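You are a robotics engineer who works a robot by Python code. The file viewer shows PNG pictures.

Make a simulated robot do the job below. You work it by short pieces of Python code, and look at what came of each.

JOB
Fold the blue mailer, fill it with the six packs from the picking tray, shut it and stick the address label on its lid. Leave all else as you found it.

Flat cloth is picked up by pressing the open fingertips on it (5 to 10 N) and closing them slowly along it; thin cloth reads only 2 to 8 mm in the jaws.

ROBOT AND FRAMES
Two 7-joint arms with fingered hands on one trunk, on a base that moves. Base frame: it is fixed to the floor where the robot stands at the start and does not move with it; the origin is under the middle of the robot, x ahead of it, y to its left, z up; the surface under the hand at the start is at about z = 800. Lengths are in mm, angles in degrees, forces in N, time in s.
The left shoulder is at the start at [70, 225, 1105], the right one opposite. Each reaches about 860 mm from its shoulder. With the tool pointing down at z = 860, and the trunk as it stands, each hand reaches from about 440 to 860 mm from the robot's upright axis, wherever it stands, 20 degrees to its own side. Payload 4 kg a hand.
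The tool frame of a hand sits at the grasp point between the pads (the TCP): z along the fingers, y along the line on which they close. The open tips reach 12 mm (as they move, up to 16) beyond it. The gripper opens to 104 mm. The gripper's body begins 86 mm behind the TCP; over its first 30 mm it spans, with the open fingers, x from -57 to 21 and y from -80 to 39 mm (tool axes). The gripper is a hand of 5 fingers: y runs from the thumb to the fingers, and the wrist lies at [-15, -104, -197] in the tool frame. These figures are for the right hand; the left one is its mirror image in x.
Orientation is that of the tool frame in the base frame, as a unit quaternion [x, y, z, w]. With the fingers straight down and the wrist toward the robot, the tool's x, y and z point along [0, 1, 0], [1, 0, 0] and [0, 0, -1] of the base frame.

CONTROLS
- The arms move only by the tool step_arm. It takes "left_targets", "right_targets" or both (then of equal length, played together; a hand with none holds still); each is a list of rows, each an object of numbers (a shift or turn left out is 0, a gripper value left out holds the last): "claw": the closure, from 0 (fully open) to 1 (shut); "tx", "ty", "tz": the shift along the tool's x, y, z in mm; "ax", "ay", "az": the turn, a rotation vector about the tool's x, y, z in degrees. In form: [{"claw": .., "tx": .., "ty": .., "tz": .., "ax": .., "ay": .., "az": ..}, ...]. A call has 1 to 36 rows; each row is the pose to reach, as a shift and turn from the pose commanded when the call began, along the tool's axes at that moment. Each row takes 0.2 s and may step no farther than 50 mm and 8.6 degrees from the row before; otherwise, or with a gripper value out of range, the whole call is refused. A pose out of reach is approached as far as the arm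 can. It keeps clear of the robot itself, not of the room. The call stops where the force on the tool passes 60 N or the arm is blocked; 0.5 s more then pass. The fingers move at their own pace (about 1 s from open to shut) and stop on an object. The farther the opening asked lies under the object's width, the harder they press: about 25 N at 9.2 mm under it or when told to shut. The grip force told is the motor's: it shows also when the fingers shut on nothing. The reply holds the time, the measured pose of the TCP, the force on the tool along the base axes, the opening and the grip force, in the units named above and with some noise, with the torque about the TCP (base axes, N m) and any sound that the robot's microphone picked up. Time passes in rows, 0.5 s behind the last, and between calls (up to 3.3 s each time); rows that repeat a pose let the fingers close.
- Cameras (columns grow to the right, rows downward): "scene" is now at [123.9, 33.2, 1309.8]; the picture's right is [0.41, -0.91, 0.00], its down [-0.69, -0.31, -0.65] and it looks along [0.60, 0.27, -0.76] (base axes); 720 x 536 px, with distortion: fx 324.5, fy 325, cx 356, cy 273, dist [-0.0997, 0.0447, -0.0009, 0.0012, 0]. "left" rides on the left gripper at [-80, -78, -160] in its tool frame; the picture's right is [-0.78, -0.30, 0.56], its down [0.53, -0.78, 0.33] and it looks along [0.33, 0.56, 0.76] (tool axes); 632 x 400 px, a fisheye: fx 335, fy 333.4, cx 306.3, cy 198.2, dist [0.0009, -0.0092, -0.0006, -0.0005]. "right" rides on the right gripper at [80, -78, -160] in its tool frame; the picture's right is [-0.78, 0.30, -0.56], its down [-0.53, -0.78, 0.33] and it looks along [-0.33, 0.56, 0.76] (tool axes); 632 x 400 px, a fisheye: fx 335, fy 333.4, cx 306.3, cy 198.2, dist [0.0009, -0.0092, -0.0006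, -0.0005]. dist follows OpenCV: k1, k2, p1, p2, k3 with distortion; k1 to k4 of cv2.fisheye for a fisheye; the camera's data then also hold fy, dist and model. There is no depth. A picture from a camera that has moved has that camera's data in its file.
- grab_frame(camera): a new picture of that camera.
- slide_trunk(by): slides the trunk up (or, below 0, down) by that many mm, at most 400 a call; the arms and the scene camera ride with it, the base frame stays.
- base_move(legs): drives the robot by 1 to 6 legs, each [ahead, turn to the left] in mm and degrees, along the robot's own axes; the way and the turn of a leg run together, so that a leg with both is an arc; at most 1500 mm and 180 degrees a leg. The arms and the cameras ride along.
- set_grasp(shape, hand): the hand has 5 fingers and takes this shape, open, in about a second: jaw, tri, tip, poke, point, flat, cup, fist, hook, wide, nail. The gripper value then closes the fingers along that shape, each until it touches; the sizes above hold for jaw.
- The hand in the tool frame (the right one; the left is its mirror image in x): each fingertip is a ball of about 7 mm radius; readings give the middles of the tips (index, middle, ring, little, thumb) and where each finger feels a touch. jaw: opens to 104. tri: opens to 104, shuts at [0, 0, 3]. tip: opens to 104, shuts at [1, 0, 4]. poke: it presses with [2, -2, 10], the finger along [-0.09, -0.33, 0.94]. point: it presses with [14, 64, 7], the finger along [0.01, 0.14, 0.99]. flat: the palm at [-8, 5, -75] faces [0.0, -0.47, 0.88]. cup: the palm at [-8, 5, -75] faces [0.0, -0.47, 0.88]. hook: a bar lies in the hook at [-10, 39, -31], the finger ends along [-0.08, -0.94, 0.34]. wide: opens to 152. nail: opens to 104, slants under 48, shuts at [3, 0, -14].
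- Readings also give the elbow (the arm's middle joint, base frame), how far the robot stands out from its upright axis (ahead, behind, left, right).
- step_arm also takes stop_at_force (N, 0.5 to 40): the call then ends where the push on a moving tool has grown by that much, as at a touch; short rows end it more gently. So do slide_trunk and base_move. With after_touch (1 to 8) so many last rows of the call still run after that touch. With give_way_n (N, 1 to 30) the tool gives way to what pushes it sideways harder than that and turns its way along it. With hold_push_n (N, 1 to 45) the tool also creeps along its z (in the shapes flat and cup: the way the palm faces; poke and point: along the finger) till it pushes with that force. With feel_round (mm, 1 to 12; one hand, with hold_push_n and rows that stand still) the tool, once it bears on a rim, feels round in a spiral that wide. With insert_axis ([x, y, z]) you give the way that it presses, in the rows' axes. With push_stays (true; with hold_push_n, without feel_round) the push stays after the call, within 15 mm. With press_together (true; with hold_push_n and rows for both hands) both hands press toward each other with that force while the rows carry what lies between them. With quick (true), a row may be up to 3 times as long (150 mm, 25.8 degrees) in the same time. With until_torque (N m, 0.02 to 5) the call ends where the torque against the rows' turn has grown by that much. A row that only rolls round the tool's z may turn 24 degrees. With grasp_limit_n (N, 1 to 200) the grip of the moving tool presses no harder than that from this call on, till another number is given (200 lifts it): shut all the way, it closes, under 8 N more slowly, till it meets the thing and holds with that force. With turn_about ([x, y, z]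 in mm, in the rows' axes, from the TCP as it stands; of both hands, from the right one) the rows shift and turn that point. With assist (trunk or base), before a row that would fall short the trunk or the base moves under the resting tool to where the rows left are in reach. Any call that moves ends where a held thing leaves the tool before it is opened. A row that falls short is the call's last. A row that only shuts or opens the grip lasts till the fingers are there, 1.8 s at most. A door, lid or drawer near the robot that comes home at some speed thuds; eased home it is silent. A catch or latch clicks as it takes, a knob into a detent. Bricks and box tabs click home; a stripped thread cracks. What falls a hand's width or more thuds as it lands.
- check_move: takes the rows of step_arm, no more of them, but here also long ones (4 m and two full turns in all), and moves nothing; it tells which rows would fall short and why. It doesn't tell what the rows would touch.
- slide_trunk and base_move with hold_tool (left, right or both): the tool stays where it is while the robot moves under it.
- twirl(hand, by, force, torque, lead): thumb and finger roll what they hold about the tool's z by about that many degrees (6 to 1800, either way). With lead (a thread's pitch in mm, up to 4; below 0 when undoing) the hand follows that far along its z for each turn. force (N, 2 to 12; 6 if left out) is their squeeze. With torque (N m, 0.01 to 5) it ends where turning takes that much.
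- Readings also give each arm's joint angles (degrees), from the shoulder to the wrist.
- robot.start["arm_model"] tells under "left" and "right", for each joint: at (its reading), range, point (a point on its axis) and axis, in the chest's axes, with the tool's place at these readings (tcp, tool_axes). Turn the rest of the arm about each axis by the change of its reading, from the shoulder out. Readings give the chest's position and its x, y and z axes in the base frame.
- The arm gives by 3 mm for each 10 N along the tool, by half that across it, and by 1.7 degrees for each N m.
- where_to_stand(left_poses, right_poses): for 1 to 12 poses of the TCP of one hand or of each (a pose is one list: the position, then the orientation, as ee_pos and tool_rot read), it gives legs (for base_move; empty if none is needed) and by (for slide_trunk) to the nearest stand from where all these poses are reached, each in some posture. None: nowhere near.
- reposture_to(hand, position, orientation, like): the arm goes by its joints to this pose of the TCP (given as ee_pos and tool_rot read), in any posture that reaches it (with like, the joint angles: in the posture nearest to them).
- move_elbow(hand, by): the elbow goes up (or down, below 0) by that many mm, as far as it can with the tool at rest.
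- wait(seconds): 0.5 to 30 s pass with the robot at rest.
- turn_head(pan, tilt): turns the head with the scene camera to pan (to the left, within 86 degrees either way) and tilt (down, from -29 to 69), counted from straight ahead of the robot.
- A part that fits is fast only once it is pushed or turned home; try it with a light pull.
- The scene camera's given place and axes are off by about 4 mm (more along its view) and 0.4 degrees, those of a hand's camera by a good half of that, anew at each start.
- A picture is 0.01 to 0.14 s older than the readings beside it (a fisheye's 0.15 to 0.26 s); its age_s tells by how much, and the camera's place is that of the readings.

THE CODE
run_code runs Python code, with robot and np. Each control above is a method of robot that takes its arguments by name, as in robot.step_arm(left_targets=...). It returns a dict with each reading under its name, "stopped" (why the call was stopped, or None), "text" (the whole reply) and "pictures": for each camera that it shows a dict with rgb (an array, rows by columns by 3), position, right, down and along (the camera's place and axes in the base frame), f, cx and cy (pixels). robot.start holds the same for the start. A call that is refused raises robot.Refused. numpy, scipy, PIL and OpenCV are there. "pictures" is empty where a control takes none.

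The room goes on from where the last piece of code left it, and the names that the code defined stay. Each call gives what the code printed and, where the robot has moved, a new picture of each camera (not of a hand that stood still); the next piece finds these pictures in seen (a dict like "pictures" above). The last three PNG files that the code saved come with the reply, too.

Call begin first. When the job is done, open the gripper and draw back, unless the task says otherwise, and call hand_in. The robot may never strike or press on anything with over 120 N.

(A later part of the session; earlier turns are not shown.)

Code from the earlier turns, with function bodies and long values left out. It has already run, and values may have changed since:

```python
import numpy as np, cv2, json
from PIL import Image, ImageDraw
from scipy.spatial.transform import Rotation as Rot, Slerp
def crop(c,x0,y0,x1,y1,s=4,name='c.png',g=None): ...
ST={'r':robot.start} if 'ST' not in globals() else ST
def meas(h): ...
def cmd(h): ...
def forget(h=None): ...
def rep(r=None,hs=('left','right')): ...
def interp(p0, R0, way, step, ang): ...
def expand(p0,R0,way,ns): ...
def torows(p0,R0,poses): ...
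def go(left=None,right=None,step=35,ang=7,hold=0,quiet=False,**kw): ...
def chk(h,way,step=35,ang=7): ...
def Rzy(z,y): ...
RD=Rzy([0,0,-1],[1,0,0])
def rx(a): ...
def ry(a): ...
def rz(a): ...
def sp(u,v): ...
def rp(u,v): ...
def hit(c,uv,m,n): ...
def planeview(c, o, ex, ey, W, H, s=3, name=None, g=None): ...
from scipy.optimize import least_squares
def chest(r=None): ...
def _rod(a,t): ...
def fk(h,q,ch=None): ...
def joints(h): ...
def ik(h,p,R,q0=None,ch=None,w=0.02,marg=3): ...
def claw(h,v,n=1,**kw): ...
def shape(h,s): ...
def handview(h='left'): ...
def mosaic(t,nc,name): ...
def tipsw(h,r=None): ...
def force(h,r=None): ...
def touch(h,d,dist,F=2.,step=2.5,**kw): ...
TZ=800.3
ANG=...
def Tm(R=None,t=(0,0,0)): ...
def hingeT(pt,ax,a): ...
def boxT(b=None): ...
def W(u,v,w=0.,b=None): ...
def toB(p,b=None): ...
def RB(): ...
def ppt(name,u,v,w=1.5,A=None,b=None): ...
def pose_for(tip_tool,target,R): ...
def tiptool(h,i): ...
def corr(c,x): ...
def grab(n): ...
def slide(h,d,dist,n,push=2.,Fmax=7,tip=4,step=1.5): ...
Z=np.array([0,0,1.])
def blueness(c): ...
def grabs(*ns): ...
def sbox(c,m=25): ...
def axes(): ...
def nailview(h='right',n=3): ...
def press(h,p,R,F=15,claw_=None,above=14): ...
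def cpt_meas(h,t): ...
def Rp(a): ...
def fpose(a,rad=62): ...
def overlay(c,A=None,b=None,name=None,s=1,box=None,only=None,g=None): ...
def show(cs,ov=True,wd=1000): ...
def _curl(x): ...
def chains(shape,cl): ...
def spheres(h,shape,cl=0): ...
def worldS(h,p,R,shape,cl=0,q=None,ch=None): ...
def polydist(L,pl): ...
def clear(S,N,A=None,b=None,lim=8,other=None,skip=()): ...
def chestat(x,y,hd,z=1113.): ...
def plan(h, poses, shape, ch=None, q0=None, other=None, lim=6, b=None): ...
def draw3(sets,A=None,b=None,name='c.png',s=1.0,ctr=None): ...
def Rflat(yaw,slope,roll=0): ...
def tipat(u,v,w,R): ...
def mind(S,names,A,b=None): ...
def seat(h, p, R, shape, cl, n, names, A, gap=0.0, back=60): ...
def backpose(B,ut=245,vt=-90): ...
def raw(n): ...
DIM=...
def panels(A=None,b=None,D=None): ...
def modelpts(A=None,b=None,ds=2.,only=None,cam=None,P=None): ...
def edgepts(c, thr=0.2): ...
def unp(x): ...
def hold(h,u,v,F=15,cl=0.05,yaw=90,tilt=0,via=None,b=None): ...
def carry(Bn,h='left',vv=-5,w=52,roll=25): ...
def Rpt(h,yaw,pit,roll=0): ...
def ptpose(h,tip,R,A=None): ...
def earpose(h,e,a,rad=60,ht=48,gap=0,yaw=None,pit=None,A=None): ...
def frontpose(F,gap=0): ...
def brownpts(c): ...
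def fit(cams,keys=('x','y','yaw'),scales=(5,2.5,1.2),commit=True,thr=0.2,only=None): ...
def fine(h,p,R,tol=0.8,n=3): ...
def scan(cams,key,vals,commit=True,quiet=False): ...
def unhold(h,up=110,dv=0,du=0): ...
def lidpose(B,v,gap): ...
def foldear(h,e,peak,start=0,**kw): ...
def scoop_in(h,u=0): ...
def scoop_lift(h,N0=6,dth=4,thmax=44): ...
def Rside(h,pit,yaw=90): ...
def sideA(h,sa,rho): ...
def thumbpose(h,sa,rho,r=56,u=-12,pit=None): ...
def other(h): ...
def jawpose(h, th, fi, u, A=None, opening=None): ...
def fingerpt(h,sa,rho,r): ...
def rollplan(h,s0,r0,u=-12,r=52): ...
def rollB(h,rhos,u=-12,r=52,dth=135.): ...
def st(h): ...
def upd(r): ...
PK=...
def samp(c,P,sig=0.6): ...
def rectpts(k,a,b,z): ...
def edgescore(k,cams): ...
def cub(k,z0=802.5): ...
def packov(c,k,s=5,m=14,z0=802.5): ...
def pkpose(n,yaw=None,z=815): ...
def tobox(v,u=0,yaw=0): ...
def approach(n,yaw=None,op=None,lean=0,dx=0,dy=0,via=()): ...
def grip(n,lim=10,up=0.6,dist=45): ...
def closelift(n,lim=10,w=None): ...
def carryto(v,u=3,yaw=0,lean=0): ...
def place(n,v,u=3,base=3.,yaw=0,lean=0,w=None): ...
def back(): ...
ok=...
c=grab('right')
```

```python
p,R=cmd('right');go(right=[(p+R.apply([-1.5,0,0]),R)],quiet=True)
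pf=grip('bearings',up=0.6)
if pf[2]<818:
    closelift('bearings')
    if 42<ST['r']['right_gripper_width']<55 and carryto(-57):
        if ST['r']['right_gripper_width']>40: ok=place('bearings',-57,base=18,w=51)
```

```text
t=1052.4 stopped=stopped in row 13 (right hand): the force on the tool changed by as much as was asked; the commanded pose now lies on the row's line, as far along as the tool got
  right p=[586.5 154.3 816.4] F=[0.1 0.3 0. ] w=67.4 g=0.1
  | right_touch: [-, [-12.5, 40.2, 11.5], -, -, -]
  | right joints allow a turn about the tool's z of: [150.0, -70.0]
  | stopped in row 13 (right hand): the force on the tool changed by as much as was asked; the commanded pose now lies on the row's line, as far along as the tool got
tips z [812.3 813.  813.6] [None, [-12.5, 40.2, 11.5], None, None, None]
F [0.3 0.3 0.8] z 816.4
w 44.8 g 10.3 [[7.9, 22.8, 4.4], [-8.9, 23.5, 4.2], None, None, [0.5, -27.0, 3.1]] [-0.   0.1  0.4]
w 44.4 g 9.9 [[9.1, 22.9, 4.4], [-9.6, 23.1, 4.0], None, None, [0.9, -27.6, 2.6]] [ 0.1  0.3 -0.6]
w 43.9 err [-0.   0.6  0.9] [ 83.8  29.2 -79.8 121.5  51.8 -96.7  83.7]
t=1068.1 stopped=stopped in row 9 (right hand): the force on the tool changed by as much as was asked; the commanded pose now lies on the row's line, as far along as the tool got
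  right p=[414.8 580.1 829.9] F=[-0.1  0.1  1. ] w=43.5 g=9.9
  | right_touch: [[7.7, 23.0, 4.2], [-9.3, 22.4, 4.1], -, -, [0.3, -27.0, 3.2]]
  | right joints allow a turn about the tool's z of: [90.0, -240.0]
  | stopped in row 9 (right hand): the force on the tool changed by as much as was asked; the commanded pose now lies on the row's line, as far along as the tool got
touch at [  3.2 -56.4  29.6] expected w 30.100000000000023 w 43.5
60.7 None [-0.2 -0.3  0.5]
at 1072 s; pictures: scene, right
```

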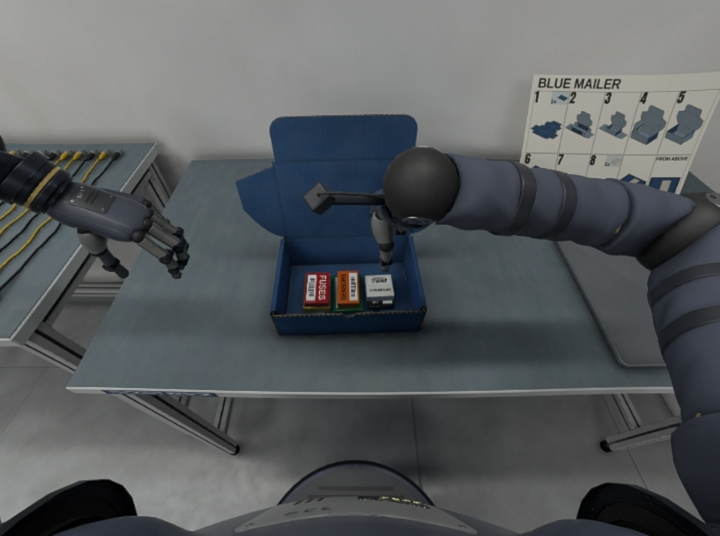

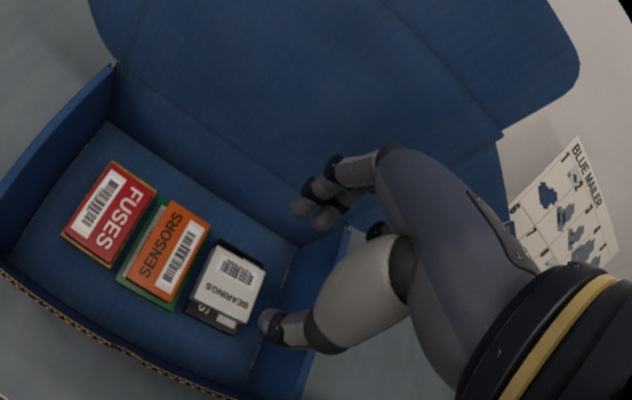

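```python
p,R=cmd('right');U,V=axes()
go(right=[(W(-30,-130,170),RB()*rz(30)*RD,.5),(W(-20,-260,200),RB()*rz(75)*RD,.5)],quiet=True)
shape('right','tip')
TIPS={}
for cl in (.3,.45,.6,.75):
    r=claw('right',cl,n=3);TIPS[cl]=np.array(r['right_fingertips']);print(cl,r['right_gripper_width'],TIPS[cl][[0,1,4]].tolist())
cs=grabs();fit(cs,('x','y','yaw','F','B','lid','T','dL','dR'));show(cs)
```

```text
0.3 76.1 [[0.1, 44.7, 4.2], [-8.5, -4.1, -46.8], [0.8, -44.7, 2.6]]
0.45 58.0 [[-0.2, 34.8, 4.3], [-8.5, -4.1, -46.8], [-0.4, -36.5, 2.2]]
0.6 41.3 [[-0.2, 28.3, 4.2], [-8.5, -4.1, -46.8], [0.2, -27.8, 2.7]]
0.75 24.9 [[0.1, 20.5, 3.4], [-8.5, -4.1, -46.8], [-0.4, -21.9, 3.3]]
fit {'x': 401.5, 'y': 635.5, 'yaw': 10.2, 'F': 86.0, 'B': 84.6, 'lid': 1.6, 'T': -0.2, 'dL': 2.1, 'dR': 8.7} n [938, 711, 654, 64, 168, 448] med 0.36
at 1082 s; pictures: scene, right, a.png, b.png
```

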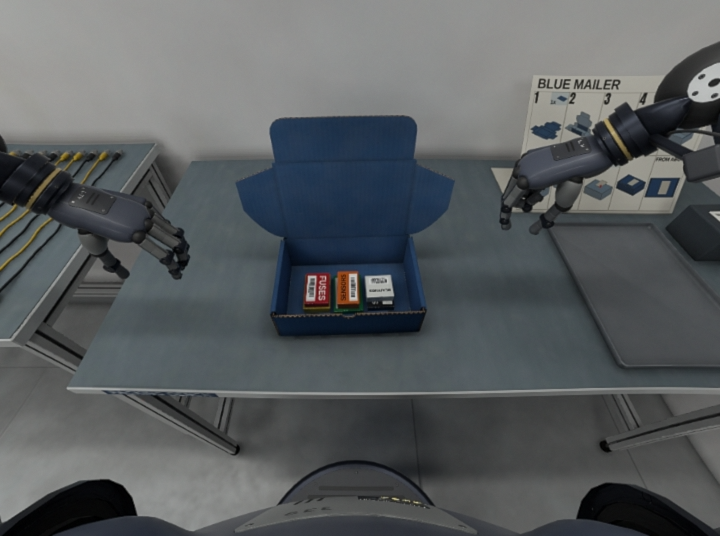

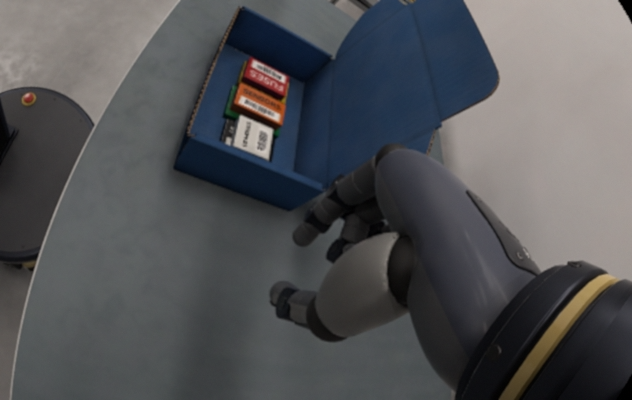

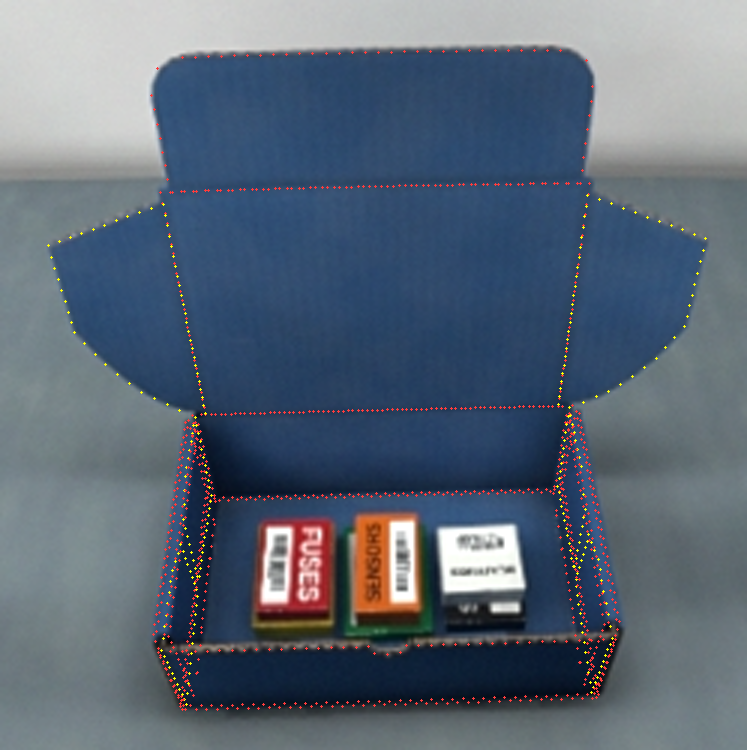

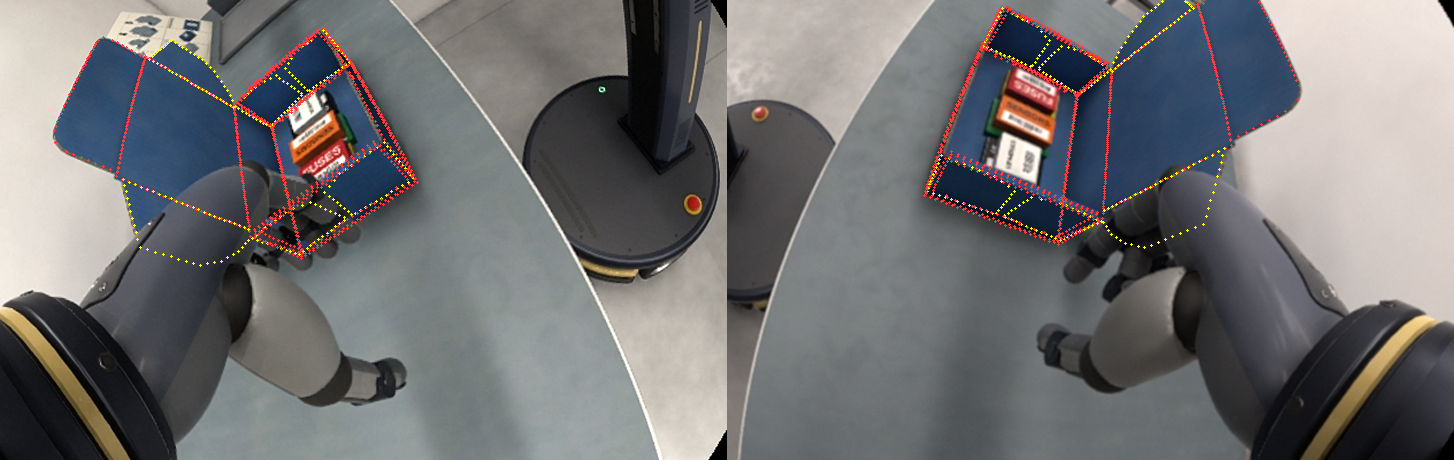

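```python
src='''
def loc(P,k,X): T=P[k][0];return (np.asarray(X)-T[:3,3])@T[:3,:3]
def glob_(P,k,x): T=P[k][0];return T[:3,:3]@np.asarray(x,float)+T[:3,3]
KK=DIM['a']+DIM['hB'];LL=KK+DIM['lL']
def tipidx(N,n): return np.nonzero(N==n)[0][-1]
def optpose(h,shp,cl,A,cons,p0,R0,Rn=None,wR=8.,wp=0.02,marg=3.,keys=('lid','T','dL','dR','B','F','sL','sR','pL','pR'),soft=(),reach=None):
    # cons: list of (sphere name, panel, (u,v,w) of the ball's middle, weights)
    S,N=spheres(h,shp,cl);P=panels(A);Rn=Rn or R0
    mg=np.full(len(S),marg)
    for n in [c[0] for c in cons]+list(soft): mg[N==n]=-0.3
    sh=fk(h,joints(h))[2][1]
    def f(x):
        R=Rot.from_rotvec(x[3:]/100)*R0;X=x[:3]+R.apply(S[:,:3]);out=[]
        for n,k,t,w in cons: out.append((loc(P,k,X[tipidx(N,n)])-t)*w)
        for k in keys: out.append(np.minimum(polydist(loc(P,k,X),P[k][1])-S[:,3]-mg,0)*1.5)
        out.append(np.minimum(X[:,2]-S[:,3]-TZ-6,0))
        out.append((R*Rn.inv()).as_rotvec()*wR);out.append((x[:3]-p0)*wp)
        if reach: out.append([max(0,np.linalg.norm(x[:3]+R.apply([-15 if h=='right' else 15,-104,-197])-sh)-reach)*.3])
        return np.concatenate(out)
    s=least_squares(f,np.r_[p0,0,0,0],max_nfev=40);x=s.x;R=Rot.from_rotvec(x[3:]/100)*R0;X=x[:3]+R.apply(S[:,:3])
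    return x[:3],R,[loc(P,k,X[tipidx(N,n)]) for n,k,t,w in cons]
'''
open('lib10.py','w').write(src);exec(src)
def forkplan(var,Ts,lid=0,cl=.55,R0=None):
    out=[];U,V=axes()
    an,pu=('thb3','idx3') if var=='A' else ('idx3','thb3')
    for T in Ts:
        A=dict(T=T,lid=lid);P=panels(A)
        ta=np.array([LL-14,-92,3+7.6]);tp=np.array([LL+46,-90,-7.5])
        a=glob_(P,'lid',ta);b=glob_(P,'T',tp)
        y=(b-a) if var=='A' else (a-b)
        Rn=Rzy(V*.9-Z*.3*(1 if var=='A' else 0)+U*.2,y)
        p0=(a+b)/2
        p,R,L=optpose('right','tip',cl,A,[(an,'lid',ta,np.array([.5,.4,5])),(pu,'T',tp,np.array([.15,.4,5]))],p0,Rn,reach=600)
        out.append((p,R,cl,A));print(T,np.round(L[0]-[KK,0,0]),np.round(L[1]-[LL,0,0]),'z',np.round(RB().inv().apply(R.apply([0,0,1])),2).tolist())
    return out
for var in 'AB':
    FP=forkplan(var,[0,20,40,60,80,100,120]);plan('right',FP,'tip',lim=3)
```

```text
0 [144. -94.  11.] [  45. -101.   -8.] z [0.18, 0.98, 0.06]
20 [ 146. -100.   11.] [ 46. -79.  -8.] z [0.04, 0.95, -0.32]
40 [139. -98.  11.] [ 43. -80.  -8.] z [0.15, 0.95, -0.27]
60 [139. -99.  11.] [ 48. -79.  -8.] z [0.24, 0.94, -0.22]
80 [ 139. -100.   11.] [ 55. -78.  -8.] z [0.33, 0.93, -0.14]
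100 [ 147. -107.   11.] [ 65. -85.  -7.] z [0.19, 0.84, -0.5]
120 [ 140. -101.   11.] [ 69. -77.  -7.] z [0.38, 0.87, -0.32]
[522, 554, 1052] [28, 19, -14, 87, 146, -47, -66]  lid:thb3=0 T:idx2=2 T:idx3=-1 dR:thb1=3
[513, 561, 1056] [44, 26, -23, 78, 137, -65, -66]  lid:thb3=0 T:idx2=2 T:idx3=1 dR:thb2=1 dR:thb3=1
[505, 560, 1049] [41, 24, -19, 79, 137, -69, -81]  lid:thb3=0 T:idx2=2 T:idx3=1 dR:thb2=2 dR:thb3=2
[496, 559, 1046] [41, 22, -16, 79, 136, -76, -97]  lid:thb3=0 T:idx2=2 T:idx3=0 dR:thb2=2 dR:thb3=2
[487, 557, 1040] [41, 21, -14, 79, 133, -83, -115]  lid:thb3=0 T:idx2=2 T:idx3=0 dR:thb2=1 dR:thb3=1
[482, 550, 1035] [61, 23, -26, 70, 121, -106, -122]  lid:thb3=0 T:idx3=0 T:thb3=-1 dR:thb2=2 dR:thb3=-1
[479, 556, 1019] [52, 25, -22, 83, 115, -98, -138]  lid:thb3=0 T:idx3=0 T:thb3=-1 dR:thb2=1 dR:thb3=1
0 [144. -93.  11.] [ 45. -98.  -8.] z [0.26, 0.97, -0.04]
20 [143. -94.  11.] [ 47. -98.  -8.] z [0.29, 0.96, 0.01]
40 [143. -94.  11.] [ 51. -97.  -8.] z [0.33, 0.94, 0.08]
60 [ 138. -100.   11.] [ 47. -80.  -8.] z [0.38, 0.9, -0.21]
80 [ 139. -101.   11.] [ 55. -78.  -8.] z [0.46, 0.88, -0.07]
100 [162. -95.  11.] [ 69. -87.  -8.] z [0.16, 0.97, -0.21]
120 [ 131. -125.   10.] [ 42. -75.  -8.] z [-0.6, -0.14, -0.79]
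[521, 557, 1052] [57, 27, -24, 99, 90, -97, -169] ERR 72 lid:idx3=0 T:thb2=3 T:thb3=-2 dR:idx1=3
[513, 555, 1053] [90, 54, -82, 116, 90, -45, -169] ERR 76 lid:idx2=3 lid:idx3=0 T:thb2=3 T:thb3=-2 dR:idx1=3
[504, 553, 1052] [132, 44, -144, 108, 5, 21, -93]  lid:idx2=2 lid:idx3=1 T:thb2=3 T:thb3=-2 dR:idx2=3 dR:idx3=3
[497, 558, 1045] [140, 39, -144, 116, -71, 16, -25]  lid:idx2=3 lid:idx3=1 T:thb2=2 T:thb3=0 dR:idx2=1 dR:idx3=1
[488, 557, 1039] [111, 55, -115, 127, -146, 35, 16]  lid:idx2=3 lid:idx3=1 T:thb2=2 T:thb3=0 dR:idx2=1 dR:idx3=1
[481, 554, 1042] [77, 63, -84, 120, -161, 13, -36]  lid:idx3=2 T:idx2=3 T:idx3=-2 T:thb3=0 dR:rng1=3 dR:rng2=3
[497, 551, 1022] [116, -7, -130, 48, -65, 112, -103]  lid:mid2=3 T:mid2=3 T:thb3=0 dR:idx2=-2 dR:idx3=-7
at 1082 s; pictures: none, as the robot has not moved
```

```python
def forkplan(Ts,lid=0):
    out=[];U,V=axes()
    for T in Ts:
        cl=.55 if T<55 else (.60 if T<75 else (.65 if T<95 else .70))
        A=dict(T=T,lid=lid,dR=-3);P=panels(A)
        ta=np.array([LL-15,-93,3+7.6]);tp=np.array([LL+46,-86,-7.5])
        a=glob_(P,'lid',ta);b=glob_(P,'T',tp)
        Rn=Rzy(V*.94-Z*.2+U*np.interp(T,[0,110],[.15,.36]),b-a)
        p,R,L=optpose('right','tip',cl,A,[('thb3','lid',ta,np.array([1,.6,5])),('idx3','T',tp,np.array([.05,.3,5]))],(a+b)/2,Rn,wR=40,marg=1.5,soft=('idx2','thb2'))
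        out.append((p,R,cl,A));print(T,np.round(L[0]-[KK,0,0]),np.round(L[1]-[LL,0,0]),'z',np.round(RB().inv().apply(R.apply([0,0,1])),2).tolist())
    return out
FP=forkplan([0,10,20,30,40,50,60,70,80,90,100,108],lid=ANG['lid']);plan('right',FP,'tip',lim=2)
def wallpose(h,u=-10,d=124.,pit=30,cl=.2,w=91.):
    s=1 if h=='left' else -1;R=Rside(h,pit)
    return pose_for([s*2.5,104*(1-cl)/2+7.3,3.5],W(u,s*d,w),R),R,cl
wp=wallpose('left');plan('left',[(wp[0]+Z*40,wp[1],wp[2]),wp],'jaw',lim=10)
draw3([worldS('right',*FP[0][:2],'tip',FP[0][2]),worldS('left',*wp[:2],'jaw',wp[2])],A=FP[0][3],name='a.png',ctr=[40,-20,170])
draw3([worldS('right',*FP[-1][:2],'tip',FP[-1][2])],A=FP[-1][3],name='b.png',s=1.6,ctr=[70,-120,220])
```

```text
0 [142. -95.  11.] [ 43. -86.  -8.] z [0.07, 0.98, -0.17]
10 [142. -96.  11.] [ 44. -86.  -8.] z [0.11, 0.98, -0.18]
20 [142. -96.  11.] [ 45. -85.  -8.] z [0.14, 0.97, -0.18]
30 [142. -94.  11.] [ 45. -80.  -8.] z [0.17, 0.96, -0.21]
40 [141. -95.  11.] [ 47. -80.  -8.] z [0.21, 0.96, -0.19]
50 [141. -95.  11.] [ 49. -79.  -8.] z [0.24, 0.95, -0.18]
60 [141. -95.  11.] [ 46. -78.  -8.] z [0.26, 0.95, -0.18]
70 [141. -95.  11.] [ 48. -77.  -8.] z [0.27, 0.95, -0.18]
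80 [142. -95.  11.] [ 46. -77.  -8.] z [0.29, 0.94, -0.18]
90 [141. -95.  11.] [ 49. -76.  -8.] z [0.3, 0.93, -0.19]
100 [142. -95.  11.] [ 47. -77.  -8.] z [0.32, 0.93, -0.19]
108 [142. -95.  11.] [ 50. -77.  -8.] z [0.33, 0.92, -0.19]
[517, 560, 1052] [38, 28, -24, 84, 146, -51, -62]  lid:thb3=0 T:idx2=-2 T:idx3=-1
[513, 560, 1053] [38, 27, -23, 83, 145, -55, -69]  lid:thb3=0 T:idx2=-2 T:idx3=-1
[508, 560, 1053] [38, 25, -21, 82, 144, -59, -76]  lid:thb3=0 T:idx2=-1 T:idx3=0
[504, 562, 1053] [39, 25, -21, 82, 143, -63, -82]  lid:thb3=0 T:idx2=-1 T:idx3=0
[499, 561, 1052] [39, 24, -19, 81, 142, -67, -89]  lid:thb3=0 T:idx2=-1 T:idx3=0
[495, 561, 1050] [39, 23, -18, 81, 141, -71, -96]  lid:thb3=0 T:idx2=0 T:idx3=0
[492, 561, 1047] [40, 23, -18, 79, 139, -75, -102]  lid:thb3=0 T:idx2=2 T:idx3=0
[489, 560, 1044] [42, 23, -18, 78, 138, -79, -109]  lid:thb3=0 T:idx3=0 dR:thb2=2 dR:thb3=2
[487, 560, 1040] [43, 23, -19, 77, 136, -83, -114]  lid:thb2=2 lid:thb3=0 T:idx3=0 dR:thb2=1 dR:thb3=1
[484, 560, 1036] [45, 23, -19, 77, 133, -87, -121]  lid:thb2=1 lid:thb3=0 T:idx3=0 dR:thb2=1 dR:thb3=1
[485, 560, 1032] [47, 23, -20, 76, 130, -90, -128]  lid:thb2=1 lid:thb3=0 T:idx3=0 dR:thb2=0 dR:thb3=0
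[483, 560, 1028] [48, 24, -21, 77, 127, -93, -134]  lid:thb2=0 lid:thb3=0 T:idx3=0 T:thb3=2 dR:thb2=0 dR:thb3=0
[359, 799, 910] [37, 60, -36, 103, 128, -65, -68]  
[359, 799, 870] [33, 59, -38, 101, 127, -64, -73]  sL:idx3=4 sL:mid3=4 sL:rng3=8 pL:idx3=2 pL:mid3=2 pL:rng3=6 iL:idx3=5 iL:mid3=4 iL:rng3=8
at 1082 s; pictures: a.png, b.png
```

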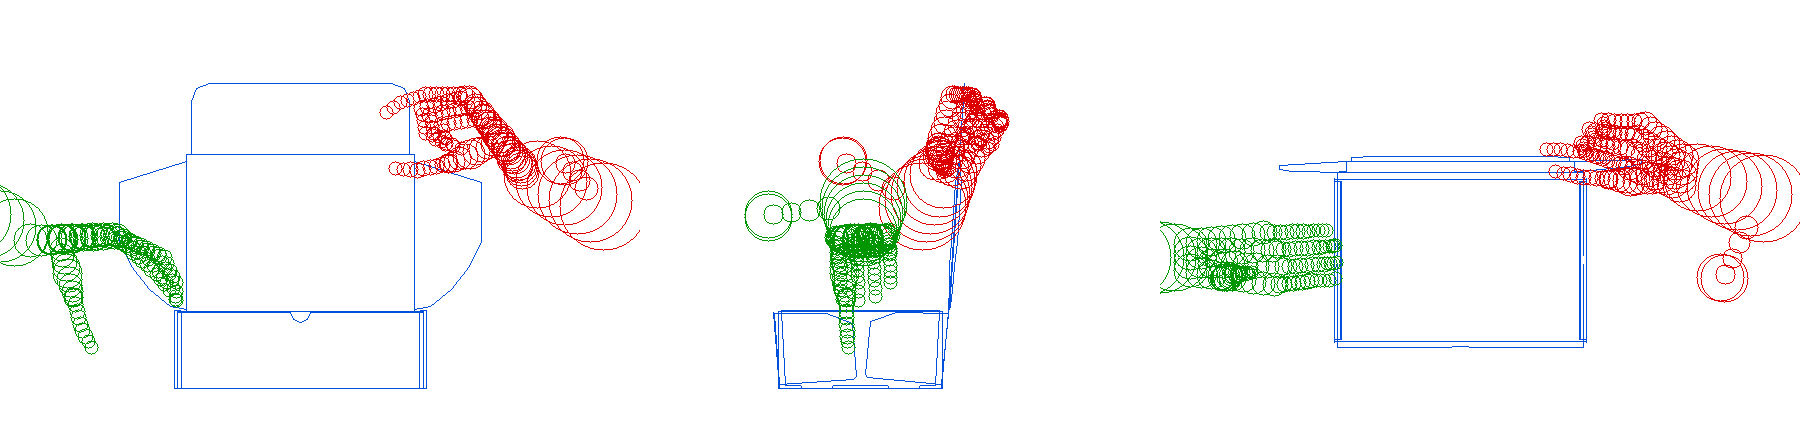

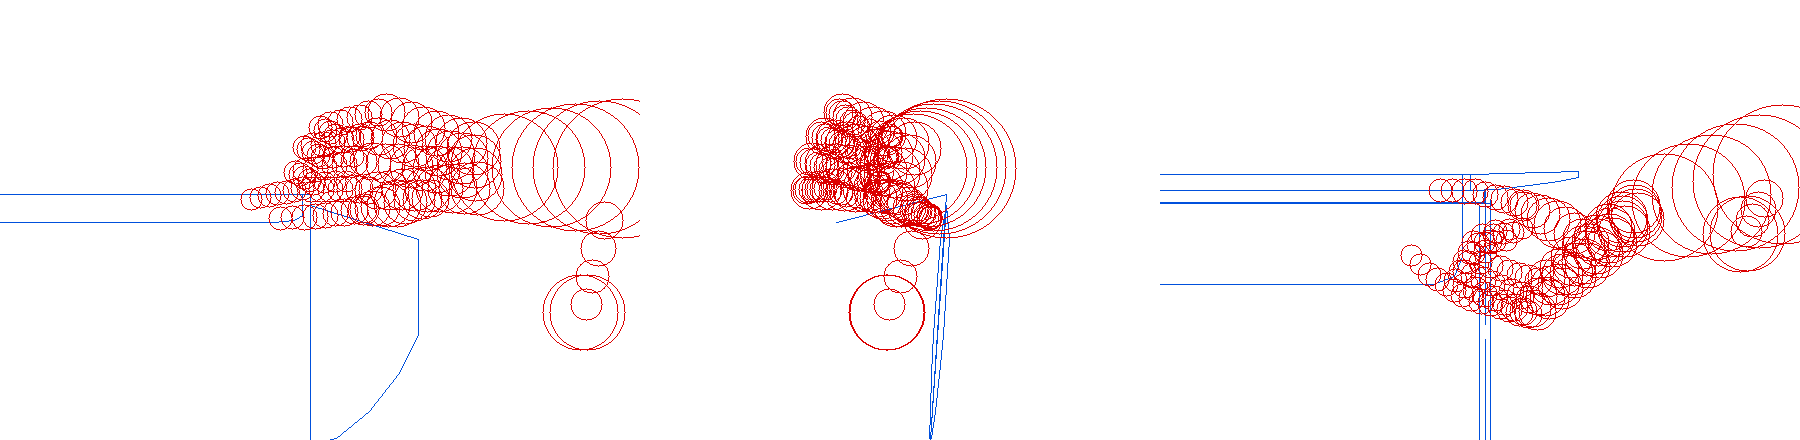

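```python
def holdwall(h,F=18,u=-10,d=124.,pit=30,cl=.2,via=()):
    p,R,cl=wallpose(h,u,d,pit,cl)
    go(**{h:list(via)+[(p+Z*45,R,cl),(p+Z*10,R,cl)]},step=25,hold=2,quiet=True,grasp_limit_n=30)
    fine(h,p+Z*10,R);t=toB(tipsw(h))[:2];s=1 if h=='left' else -1
    dv=s*d-t[:,1].mean();p0=cmd(h)[0]+axes()[1]*dv
    r=go(**{h:[(p0,R),(p0-Z*20,R)]},step=2.5,stop_at_force=2.5,quiet=True)
    r=go(**{h:[cmd(h)]},hold=7,hold_push_n=F,push_stays=True,quiet=True,insert_axis=R.inv().apply(-Z).tolist())
    st(h)
holdwall('left')
U,V=axes();p0,R0,cl0,A0=FP[0];A0=dict(T=0)
Re=Rot.from_rotvec(V*np.radians(20))*R0
ENT=[(p0-V*130-U*40+Z*10,Re,cl0,A0),(p0-V*70+Z*12+U*2,Re,cl0,A0),(p0-V*30+Z*10+U*2,Re,cl0,A0),(p0+Z*6+U*2,Re,cl0,A0),(p0,R0,cl0,A0)]
plan('right',ENT,'tip',lim=10);print(chk('right',[e[:2] for e in ENT]+[f[:2] for f in FP])[:200])
```

```text
t=1089.0 stopped=stopped in row 9 (left hand): the force on the tool changed by as much as was asked; the commanded pose now lies on the row's line, as far along as the tool got
  left p=[359.3 798.9 865.5] F=[0.2 1.1 2.3] w=82.2 g=0.0
  | left_touch: [[-5.7, 46.5, 10.0], [11.5, 46.8, 10.4], -, -, -]
  | left joints allow a turn about the tool's z of: [130.0, -40.0]
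  | stopped in row 9 (left hand): the force on the tool changed by as much as was asked; the commanded pose now lies on the row's line, as far along as the tool got
[-18.5 122.6  84.2  -1.4 122.5  83.8 -12.6 208.4  32.4] F [-1.   2.2 13.9] touch [0, 1] w 82.0 g 0.0 None []
[500, 425, 1062] [32, 52, -23, 90, 159, -50, -44]  
[531, 492, 1064] [41, 43, -31, 86, 153, -45, -43]  
[524, 531, 1062] [42, 40, -33, 89, 151, -40, -43]  
[519, 561, 1058] [42, 38, -36, 90, 149, -37, -43]  lid:thb3=8 T:thb3=8
[517, 560, 1052] [39, 30, -28, 84, 150, -50, -65]  lid:thb2=4 lid:thb3=0 T:idx1=10 T:idx2=-2 T:idx3=-1 T:mid2=9 T:mid3=10 T:thb3=9 dR:thb1=3 dR:thb2=2 dR:thb3=3
every row is in reach
right fingertips at the last pose, as now bent (base frame): [[466.0, 567.0, 1034.0], [483.0, 514.0, 1045.0], [489.0, 507.0, 1062.0], [492.0, 502.0, 1073.0], [505.0, 558.0, 1023.
at 1091 s; pictures: scene, left
```

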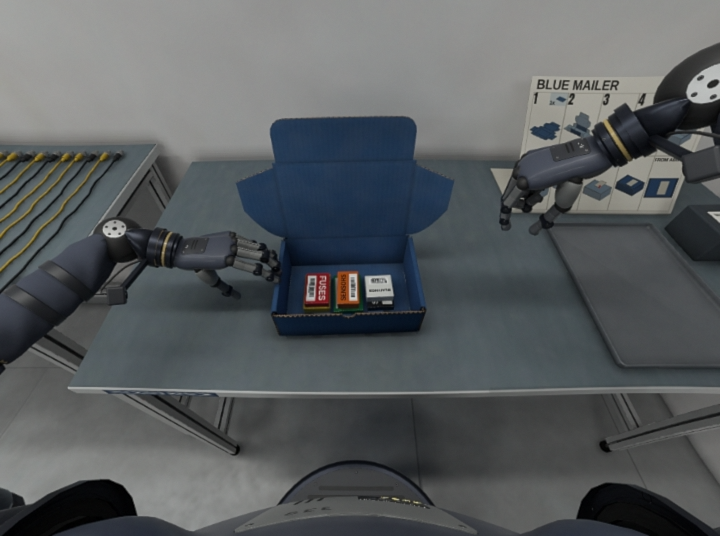

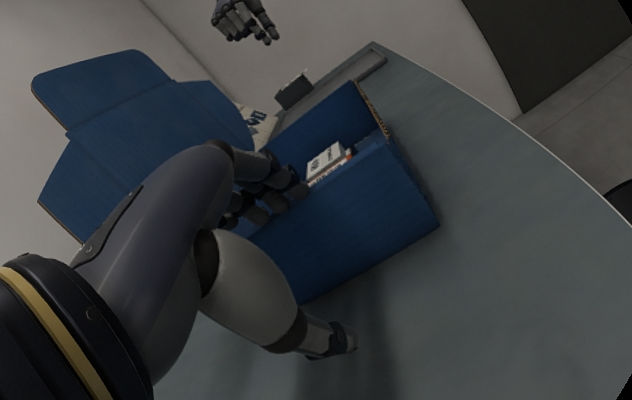

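```python
go(right=[ENT[0][:3]],quiet=True,grasp_limit_n=30)
go(right=[ENT[1][:3]],step=15,hold=2,quiet=True);print(fine('right',*ENT[1][:2]))
dlt=cmd('right')[0]-ENT[1][0];print(dlt)
go(right=[(e[0]+dlt,e[1]) for e in ENT[2:4]],step=8,hold=2,quiet=True);st('right');print(ENT[3][0]-meas('right')[0],joints('right'))
cs=grabs();show(cs)
```

```text
[0.1 0.2 0.5]
[-0.7  0.5 -1.6]
[ 122.2  -87.1  278.8  105.1 -142.2  257.1   81.4  -96.4  233.7] F [0.4 0.1 0.3] touch [] w 45.9 g 0.1 None []
[0.  0.4 0.2] [ 37.1  30.5 -24.3  90.2 133.7 -42.1 -33.3]
at 1102 s; pictures: scene, right, a.png, b.png
```

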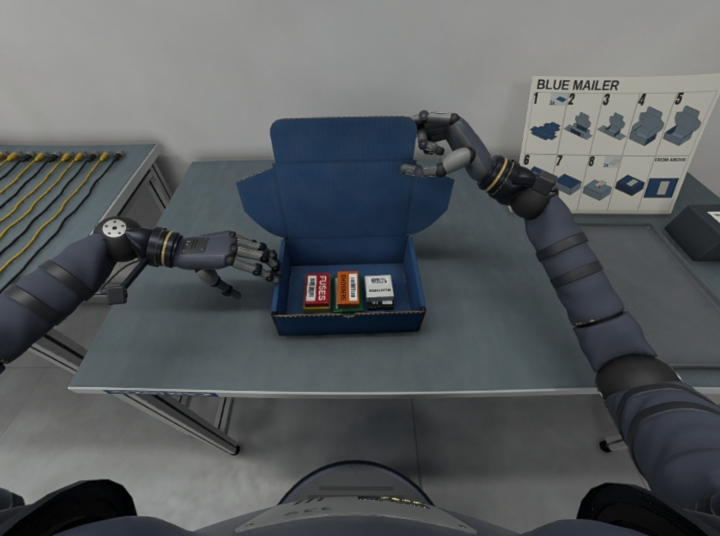

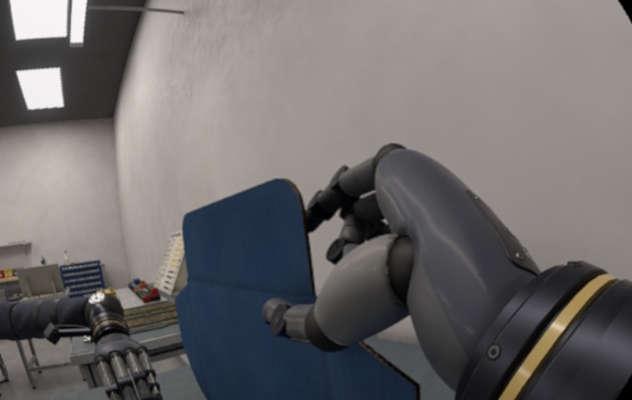

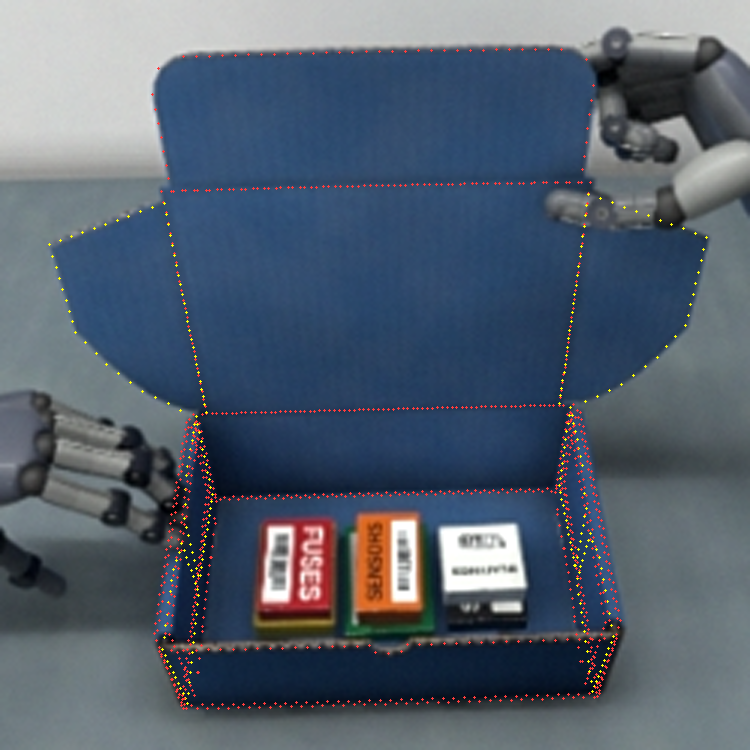

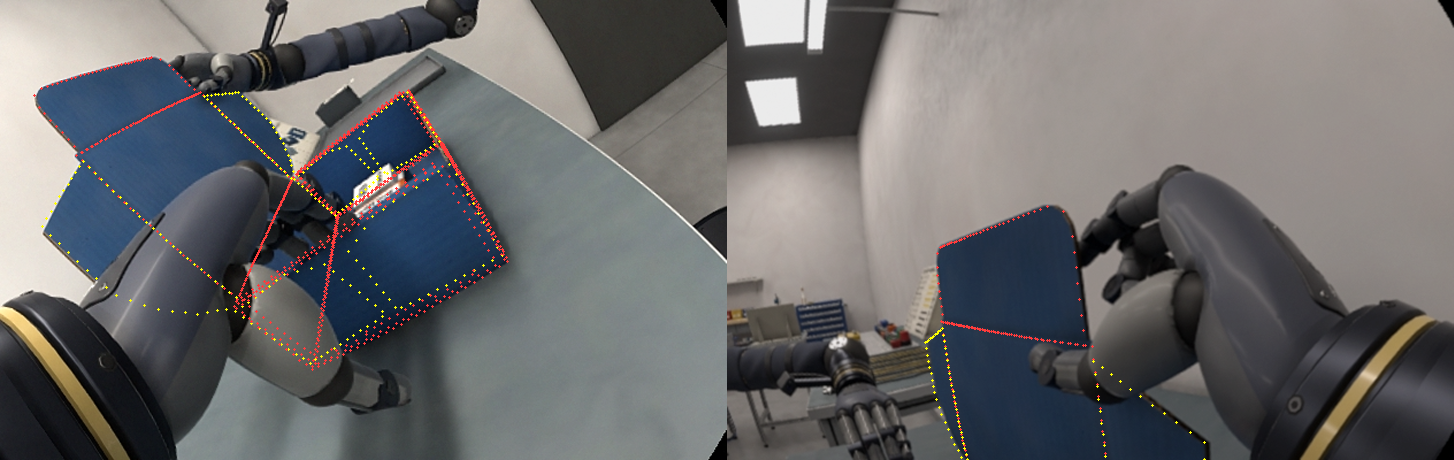

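```python
go(right=[(f[0]+dlt,f[1]) for f in FP[:3]],step=5,ang=3,hold=2,quiet=True);st('right')
go(right=[(f[0]+dlt,f[1]) for f in FP[3:6]],step=5,ang=3,hold=2,quiet=True);st('right');print(force('left'),ST['r']['right_ft_torque'])
ANG['T']=48
cs=grabs();fit(cs,('x','y','yaw','B','lid','T','dR'));show(cs)
```

```text
[  94.7  -86.3  281.5   91.9 -142.3  255.6   84.1  -96.2  220.7] F [-2.5 -0.6 -1.7] touch [0, 4] w 46.7 g 0.0 None []
[  68.5  -78.5  278.    75.6 -137.5  257.4   89.3  -95.8  223.7] F [-2.5 -0.4  0.1] touch [0, 4] w 46.9 g 0.0 None []
[-0.3  0.1 18.4] [0.06, 0.27, 0.03]
fit {'x': 402.7, 'y': 635.7, 'yaw': 10.2, 'B': 82.7, 'lid': 4.0, 'T': 47.6, 'dR': 4.3} n [781, 794, 533, 114, 496, 225] med 0.53
at 1108 s; pictures: scene, right, a.png, b.png
```

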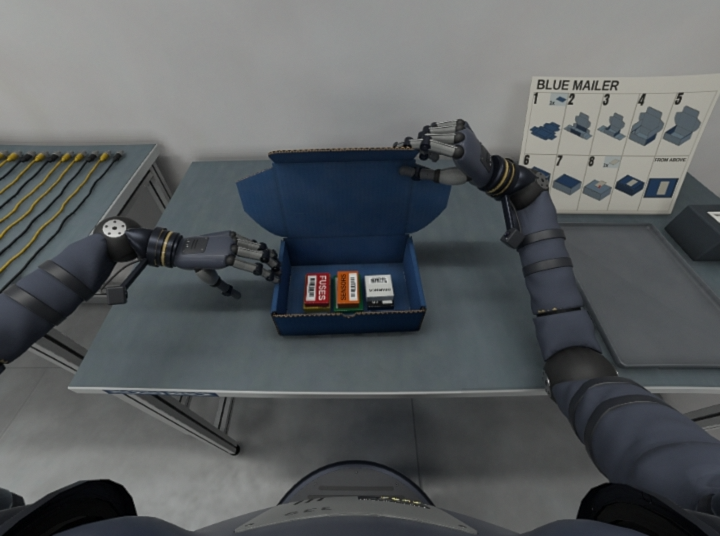

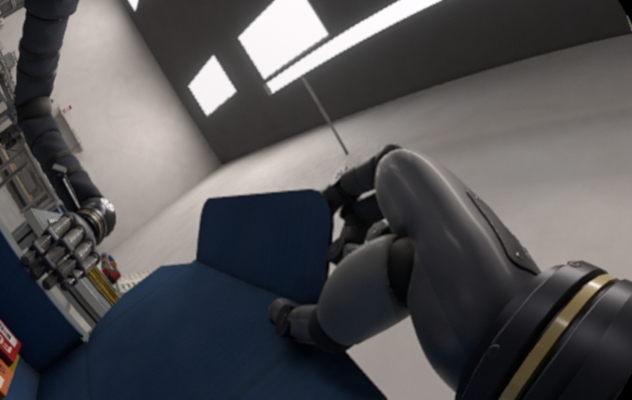

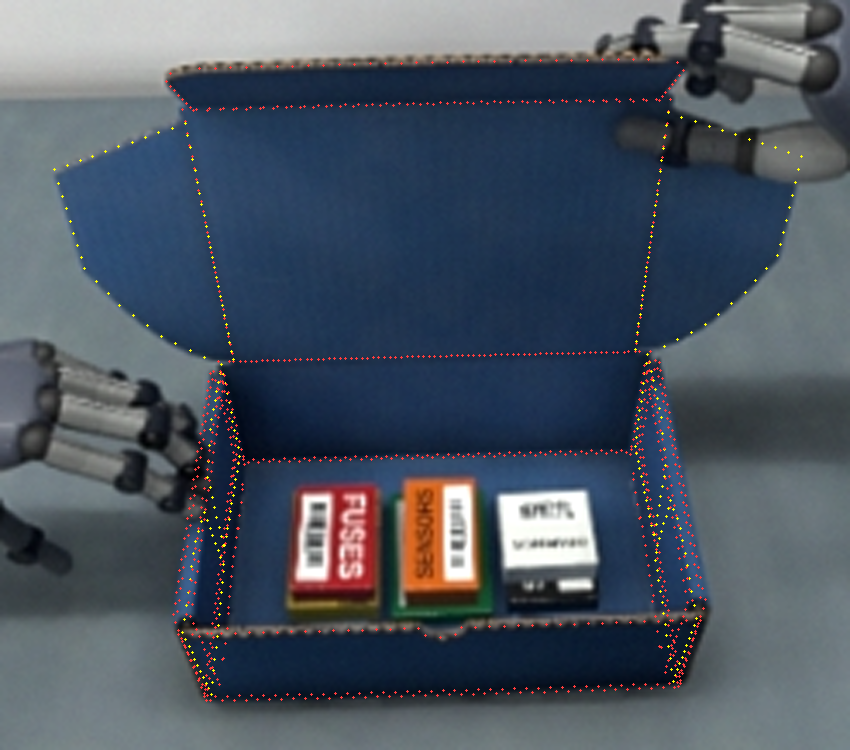

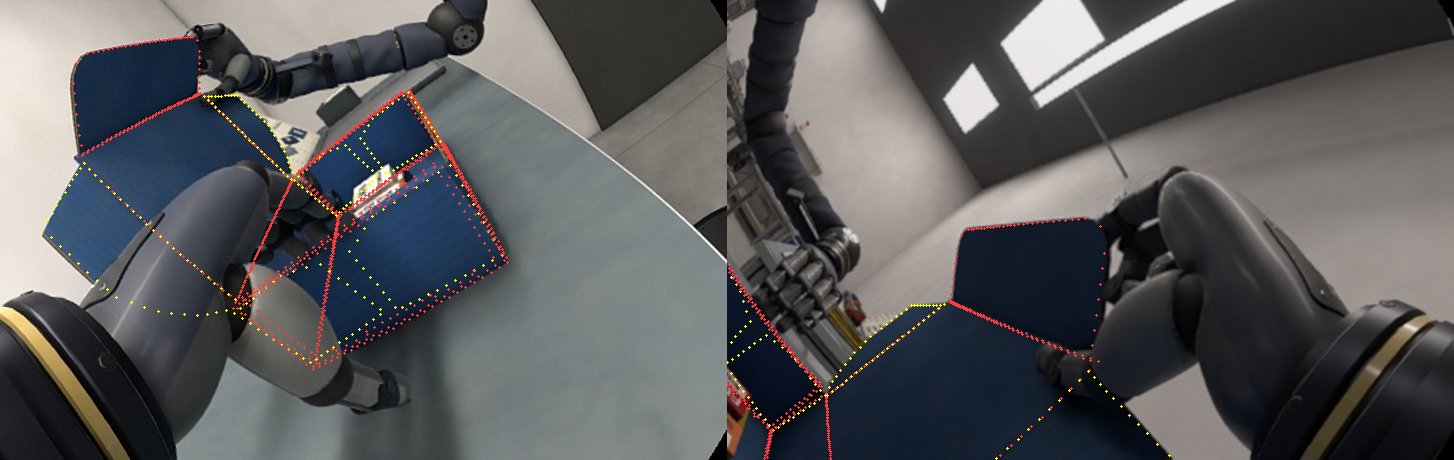

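```python
go(right=[(f[0]+dlt,f[1],f[2]) for f in FP[6:9]],step=5,ang=3,hold=2,quiet=True);st('right')
go(right=[(f[0]+dlt,f[1],f[2]) for f in FP[9:]],step=5,ang=3,hold=2,quiet=True);st('right');print(force('left'),ST['r']['right_ft_torque'])
ANG['T']=106
cs=grabs();fit(cs,('x','y','yaw','B','lid','T','dR'));show(cs)
```

```text
[  54.5  -75.2  259.1   63.7 -133.2  253.6   86.   -92.4  225.3] F [-2.5  1.6  5.2] touch [0, 4] w 36.5 g 0.1 None []
t=1112.7 stopped=stopped in row 7 (right hand): the held thing left the tool; the commanded pose is now the measured one
  right p=[ 485.1  558.4 1035.5] F=[-1.4 -1.2  2.9] w=27.6 g=0.1
  | left_still pressing with: 18
  | left_touch: [[-5.8, 48.0, 8.7], [11.3, 48.8, 10.2], -, -, -]
  | right_touch: [[4.2, 23.0, 4.5], -, -, -, [-4.2, -39.7, -14.9]]
  | right joints allow a turn about the tool's z of: [140.0, -70.0]
  | stopped in row 7 (right hand): the held thing left the tool; the commanded pose is now the measured one
[  49.3  -76.9  249.1   60.6 -136.9  248.6   87.8  -96.3  222.8] F [-1.4 -1.2  2.9] touch [0, 4] w 27.6 g 0.1 stopped in row 7 (right hand): the held thing left the tool; the commanded pose is now the measured one []
[ 1.3 -1.1 18.4] [0.02, 0.07, -0.05]
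fit {'x': 403.4, 'y': 636.1, 'yaw': 10.2, 'B': 83.5, 'lid': 2.7, 'T': 86.9, 'dR': 5.3} n [963, 693, 489, 73, 773, 615] med 0.54
at 1113 s; pictures: scene, right, a.png, b.png
```

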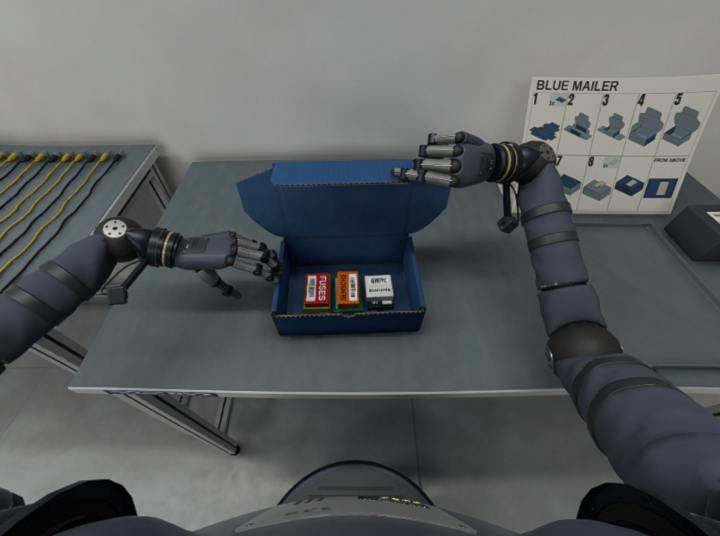

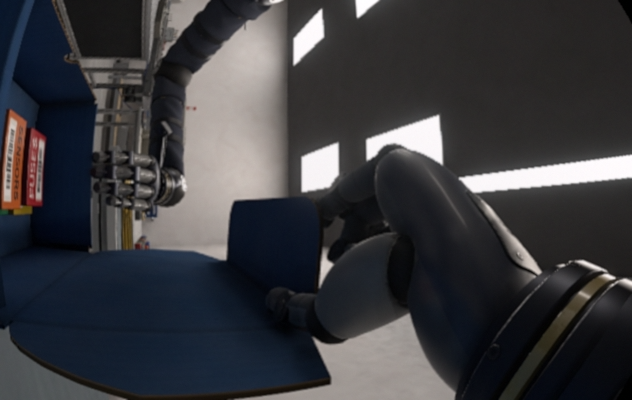

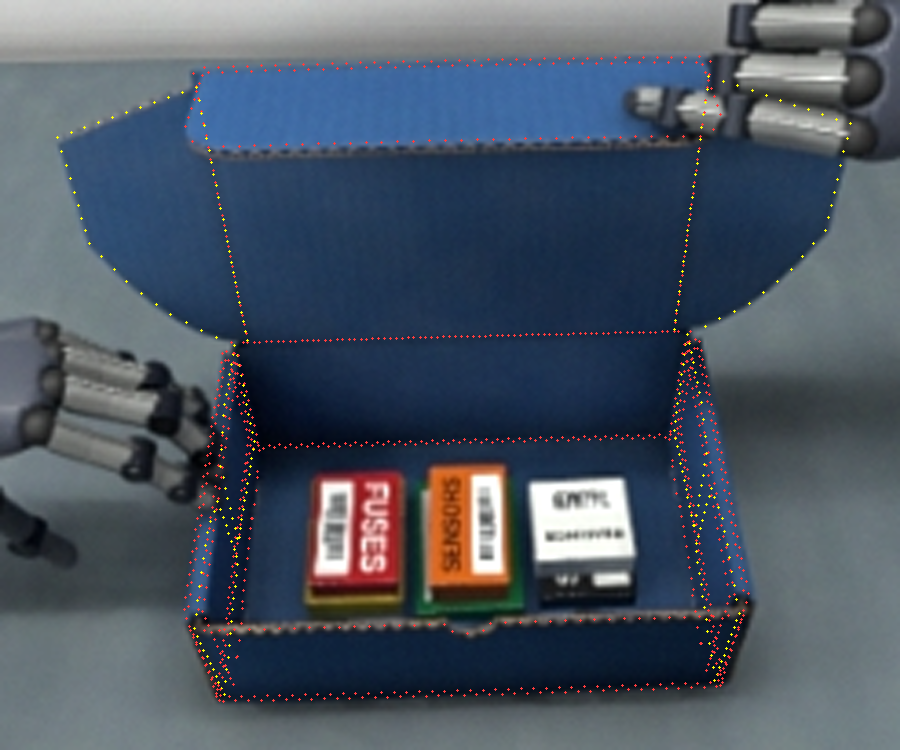

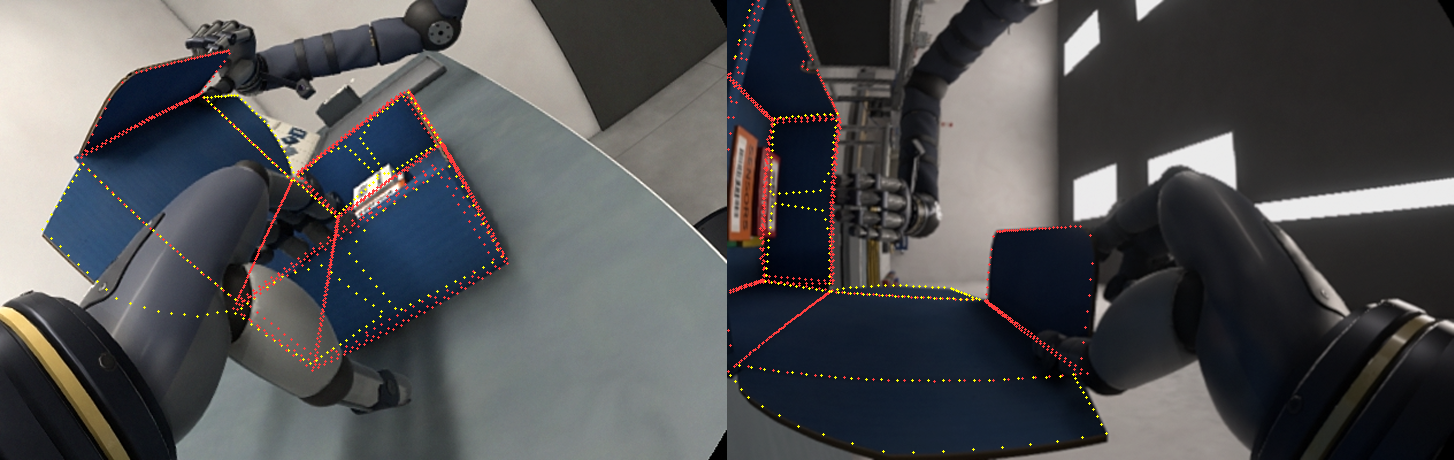

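```python
go(right=[(f[0]+dlt,f[1]) for f in FP[10:]],step=5,ang=3,hold=2,quiet=True);st('right');print(force('left'),ST['r']['right_ft_torque'])
ANG['T']=104
cs=grabs();fit(cs,('x','y','yaw','B','lid','T','dR'));show(cs)
```

```text
[  47.7  -74.   231.5   56.5 -129.8  242.7   88.3  -92.   219.1] F [-1.3 -1.1  3.7] touch [0, 4] w 31.4 g 0.1 None []
[ 0.2  0.4 17.9] [0.02, 0.07, -0.11]
fit {'x': 403.5, 'y': 636.1, 'yaw': 10.4, 'B': 83.3, 'lid': 2.7, 'T': 104.6, 'dR': 6.7} n [826, 700, 456, 73, 805, 636] med 0.50
at 1115 s; pictures: scene, right, a.png, b.png
```

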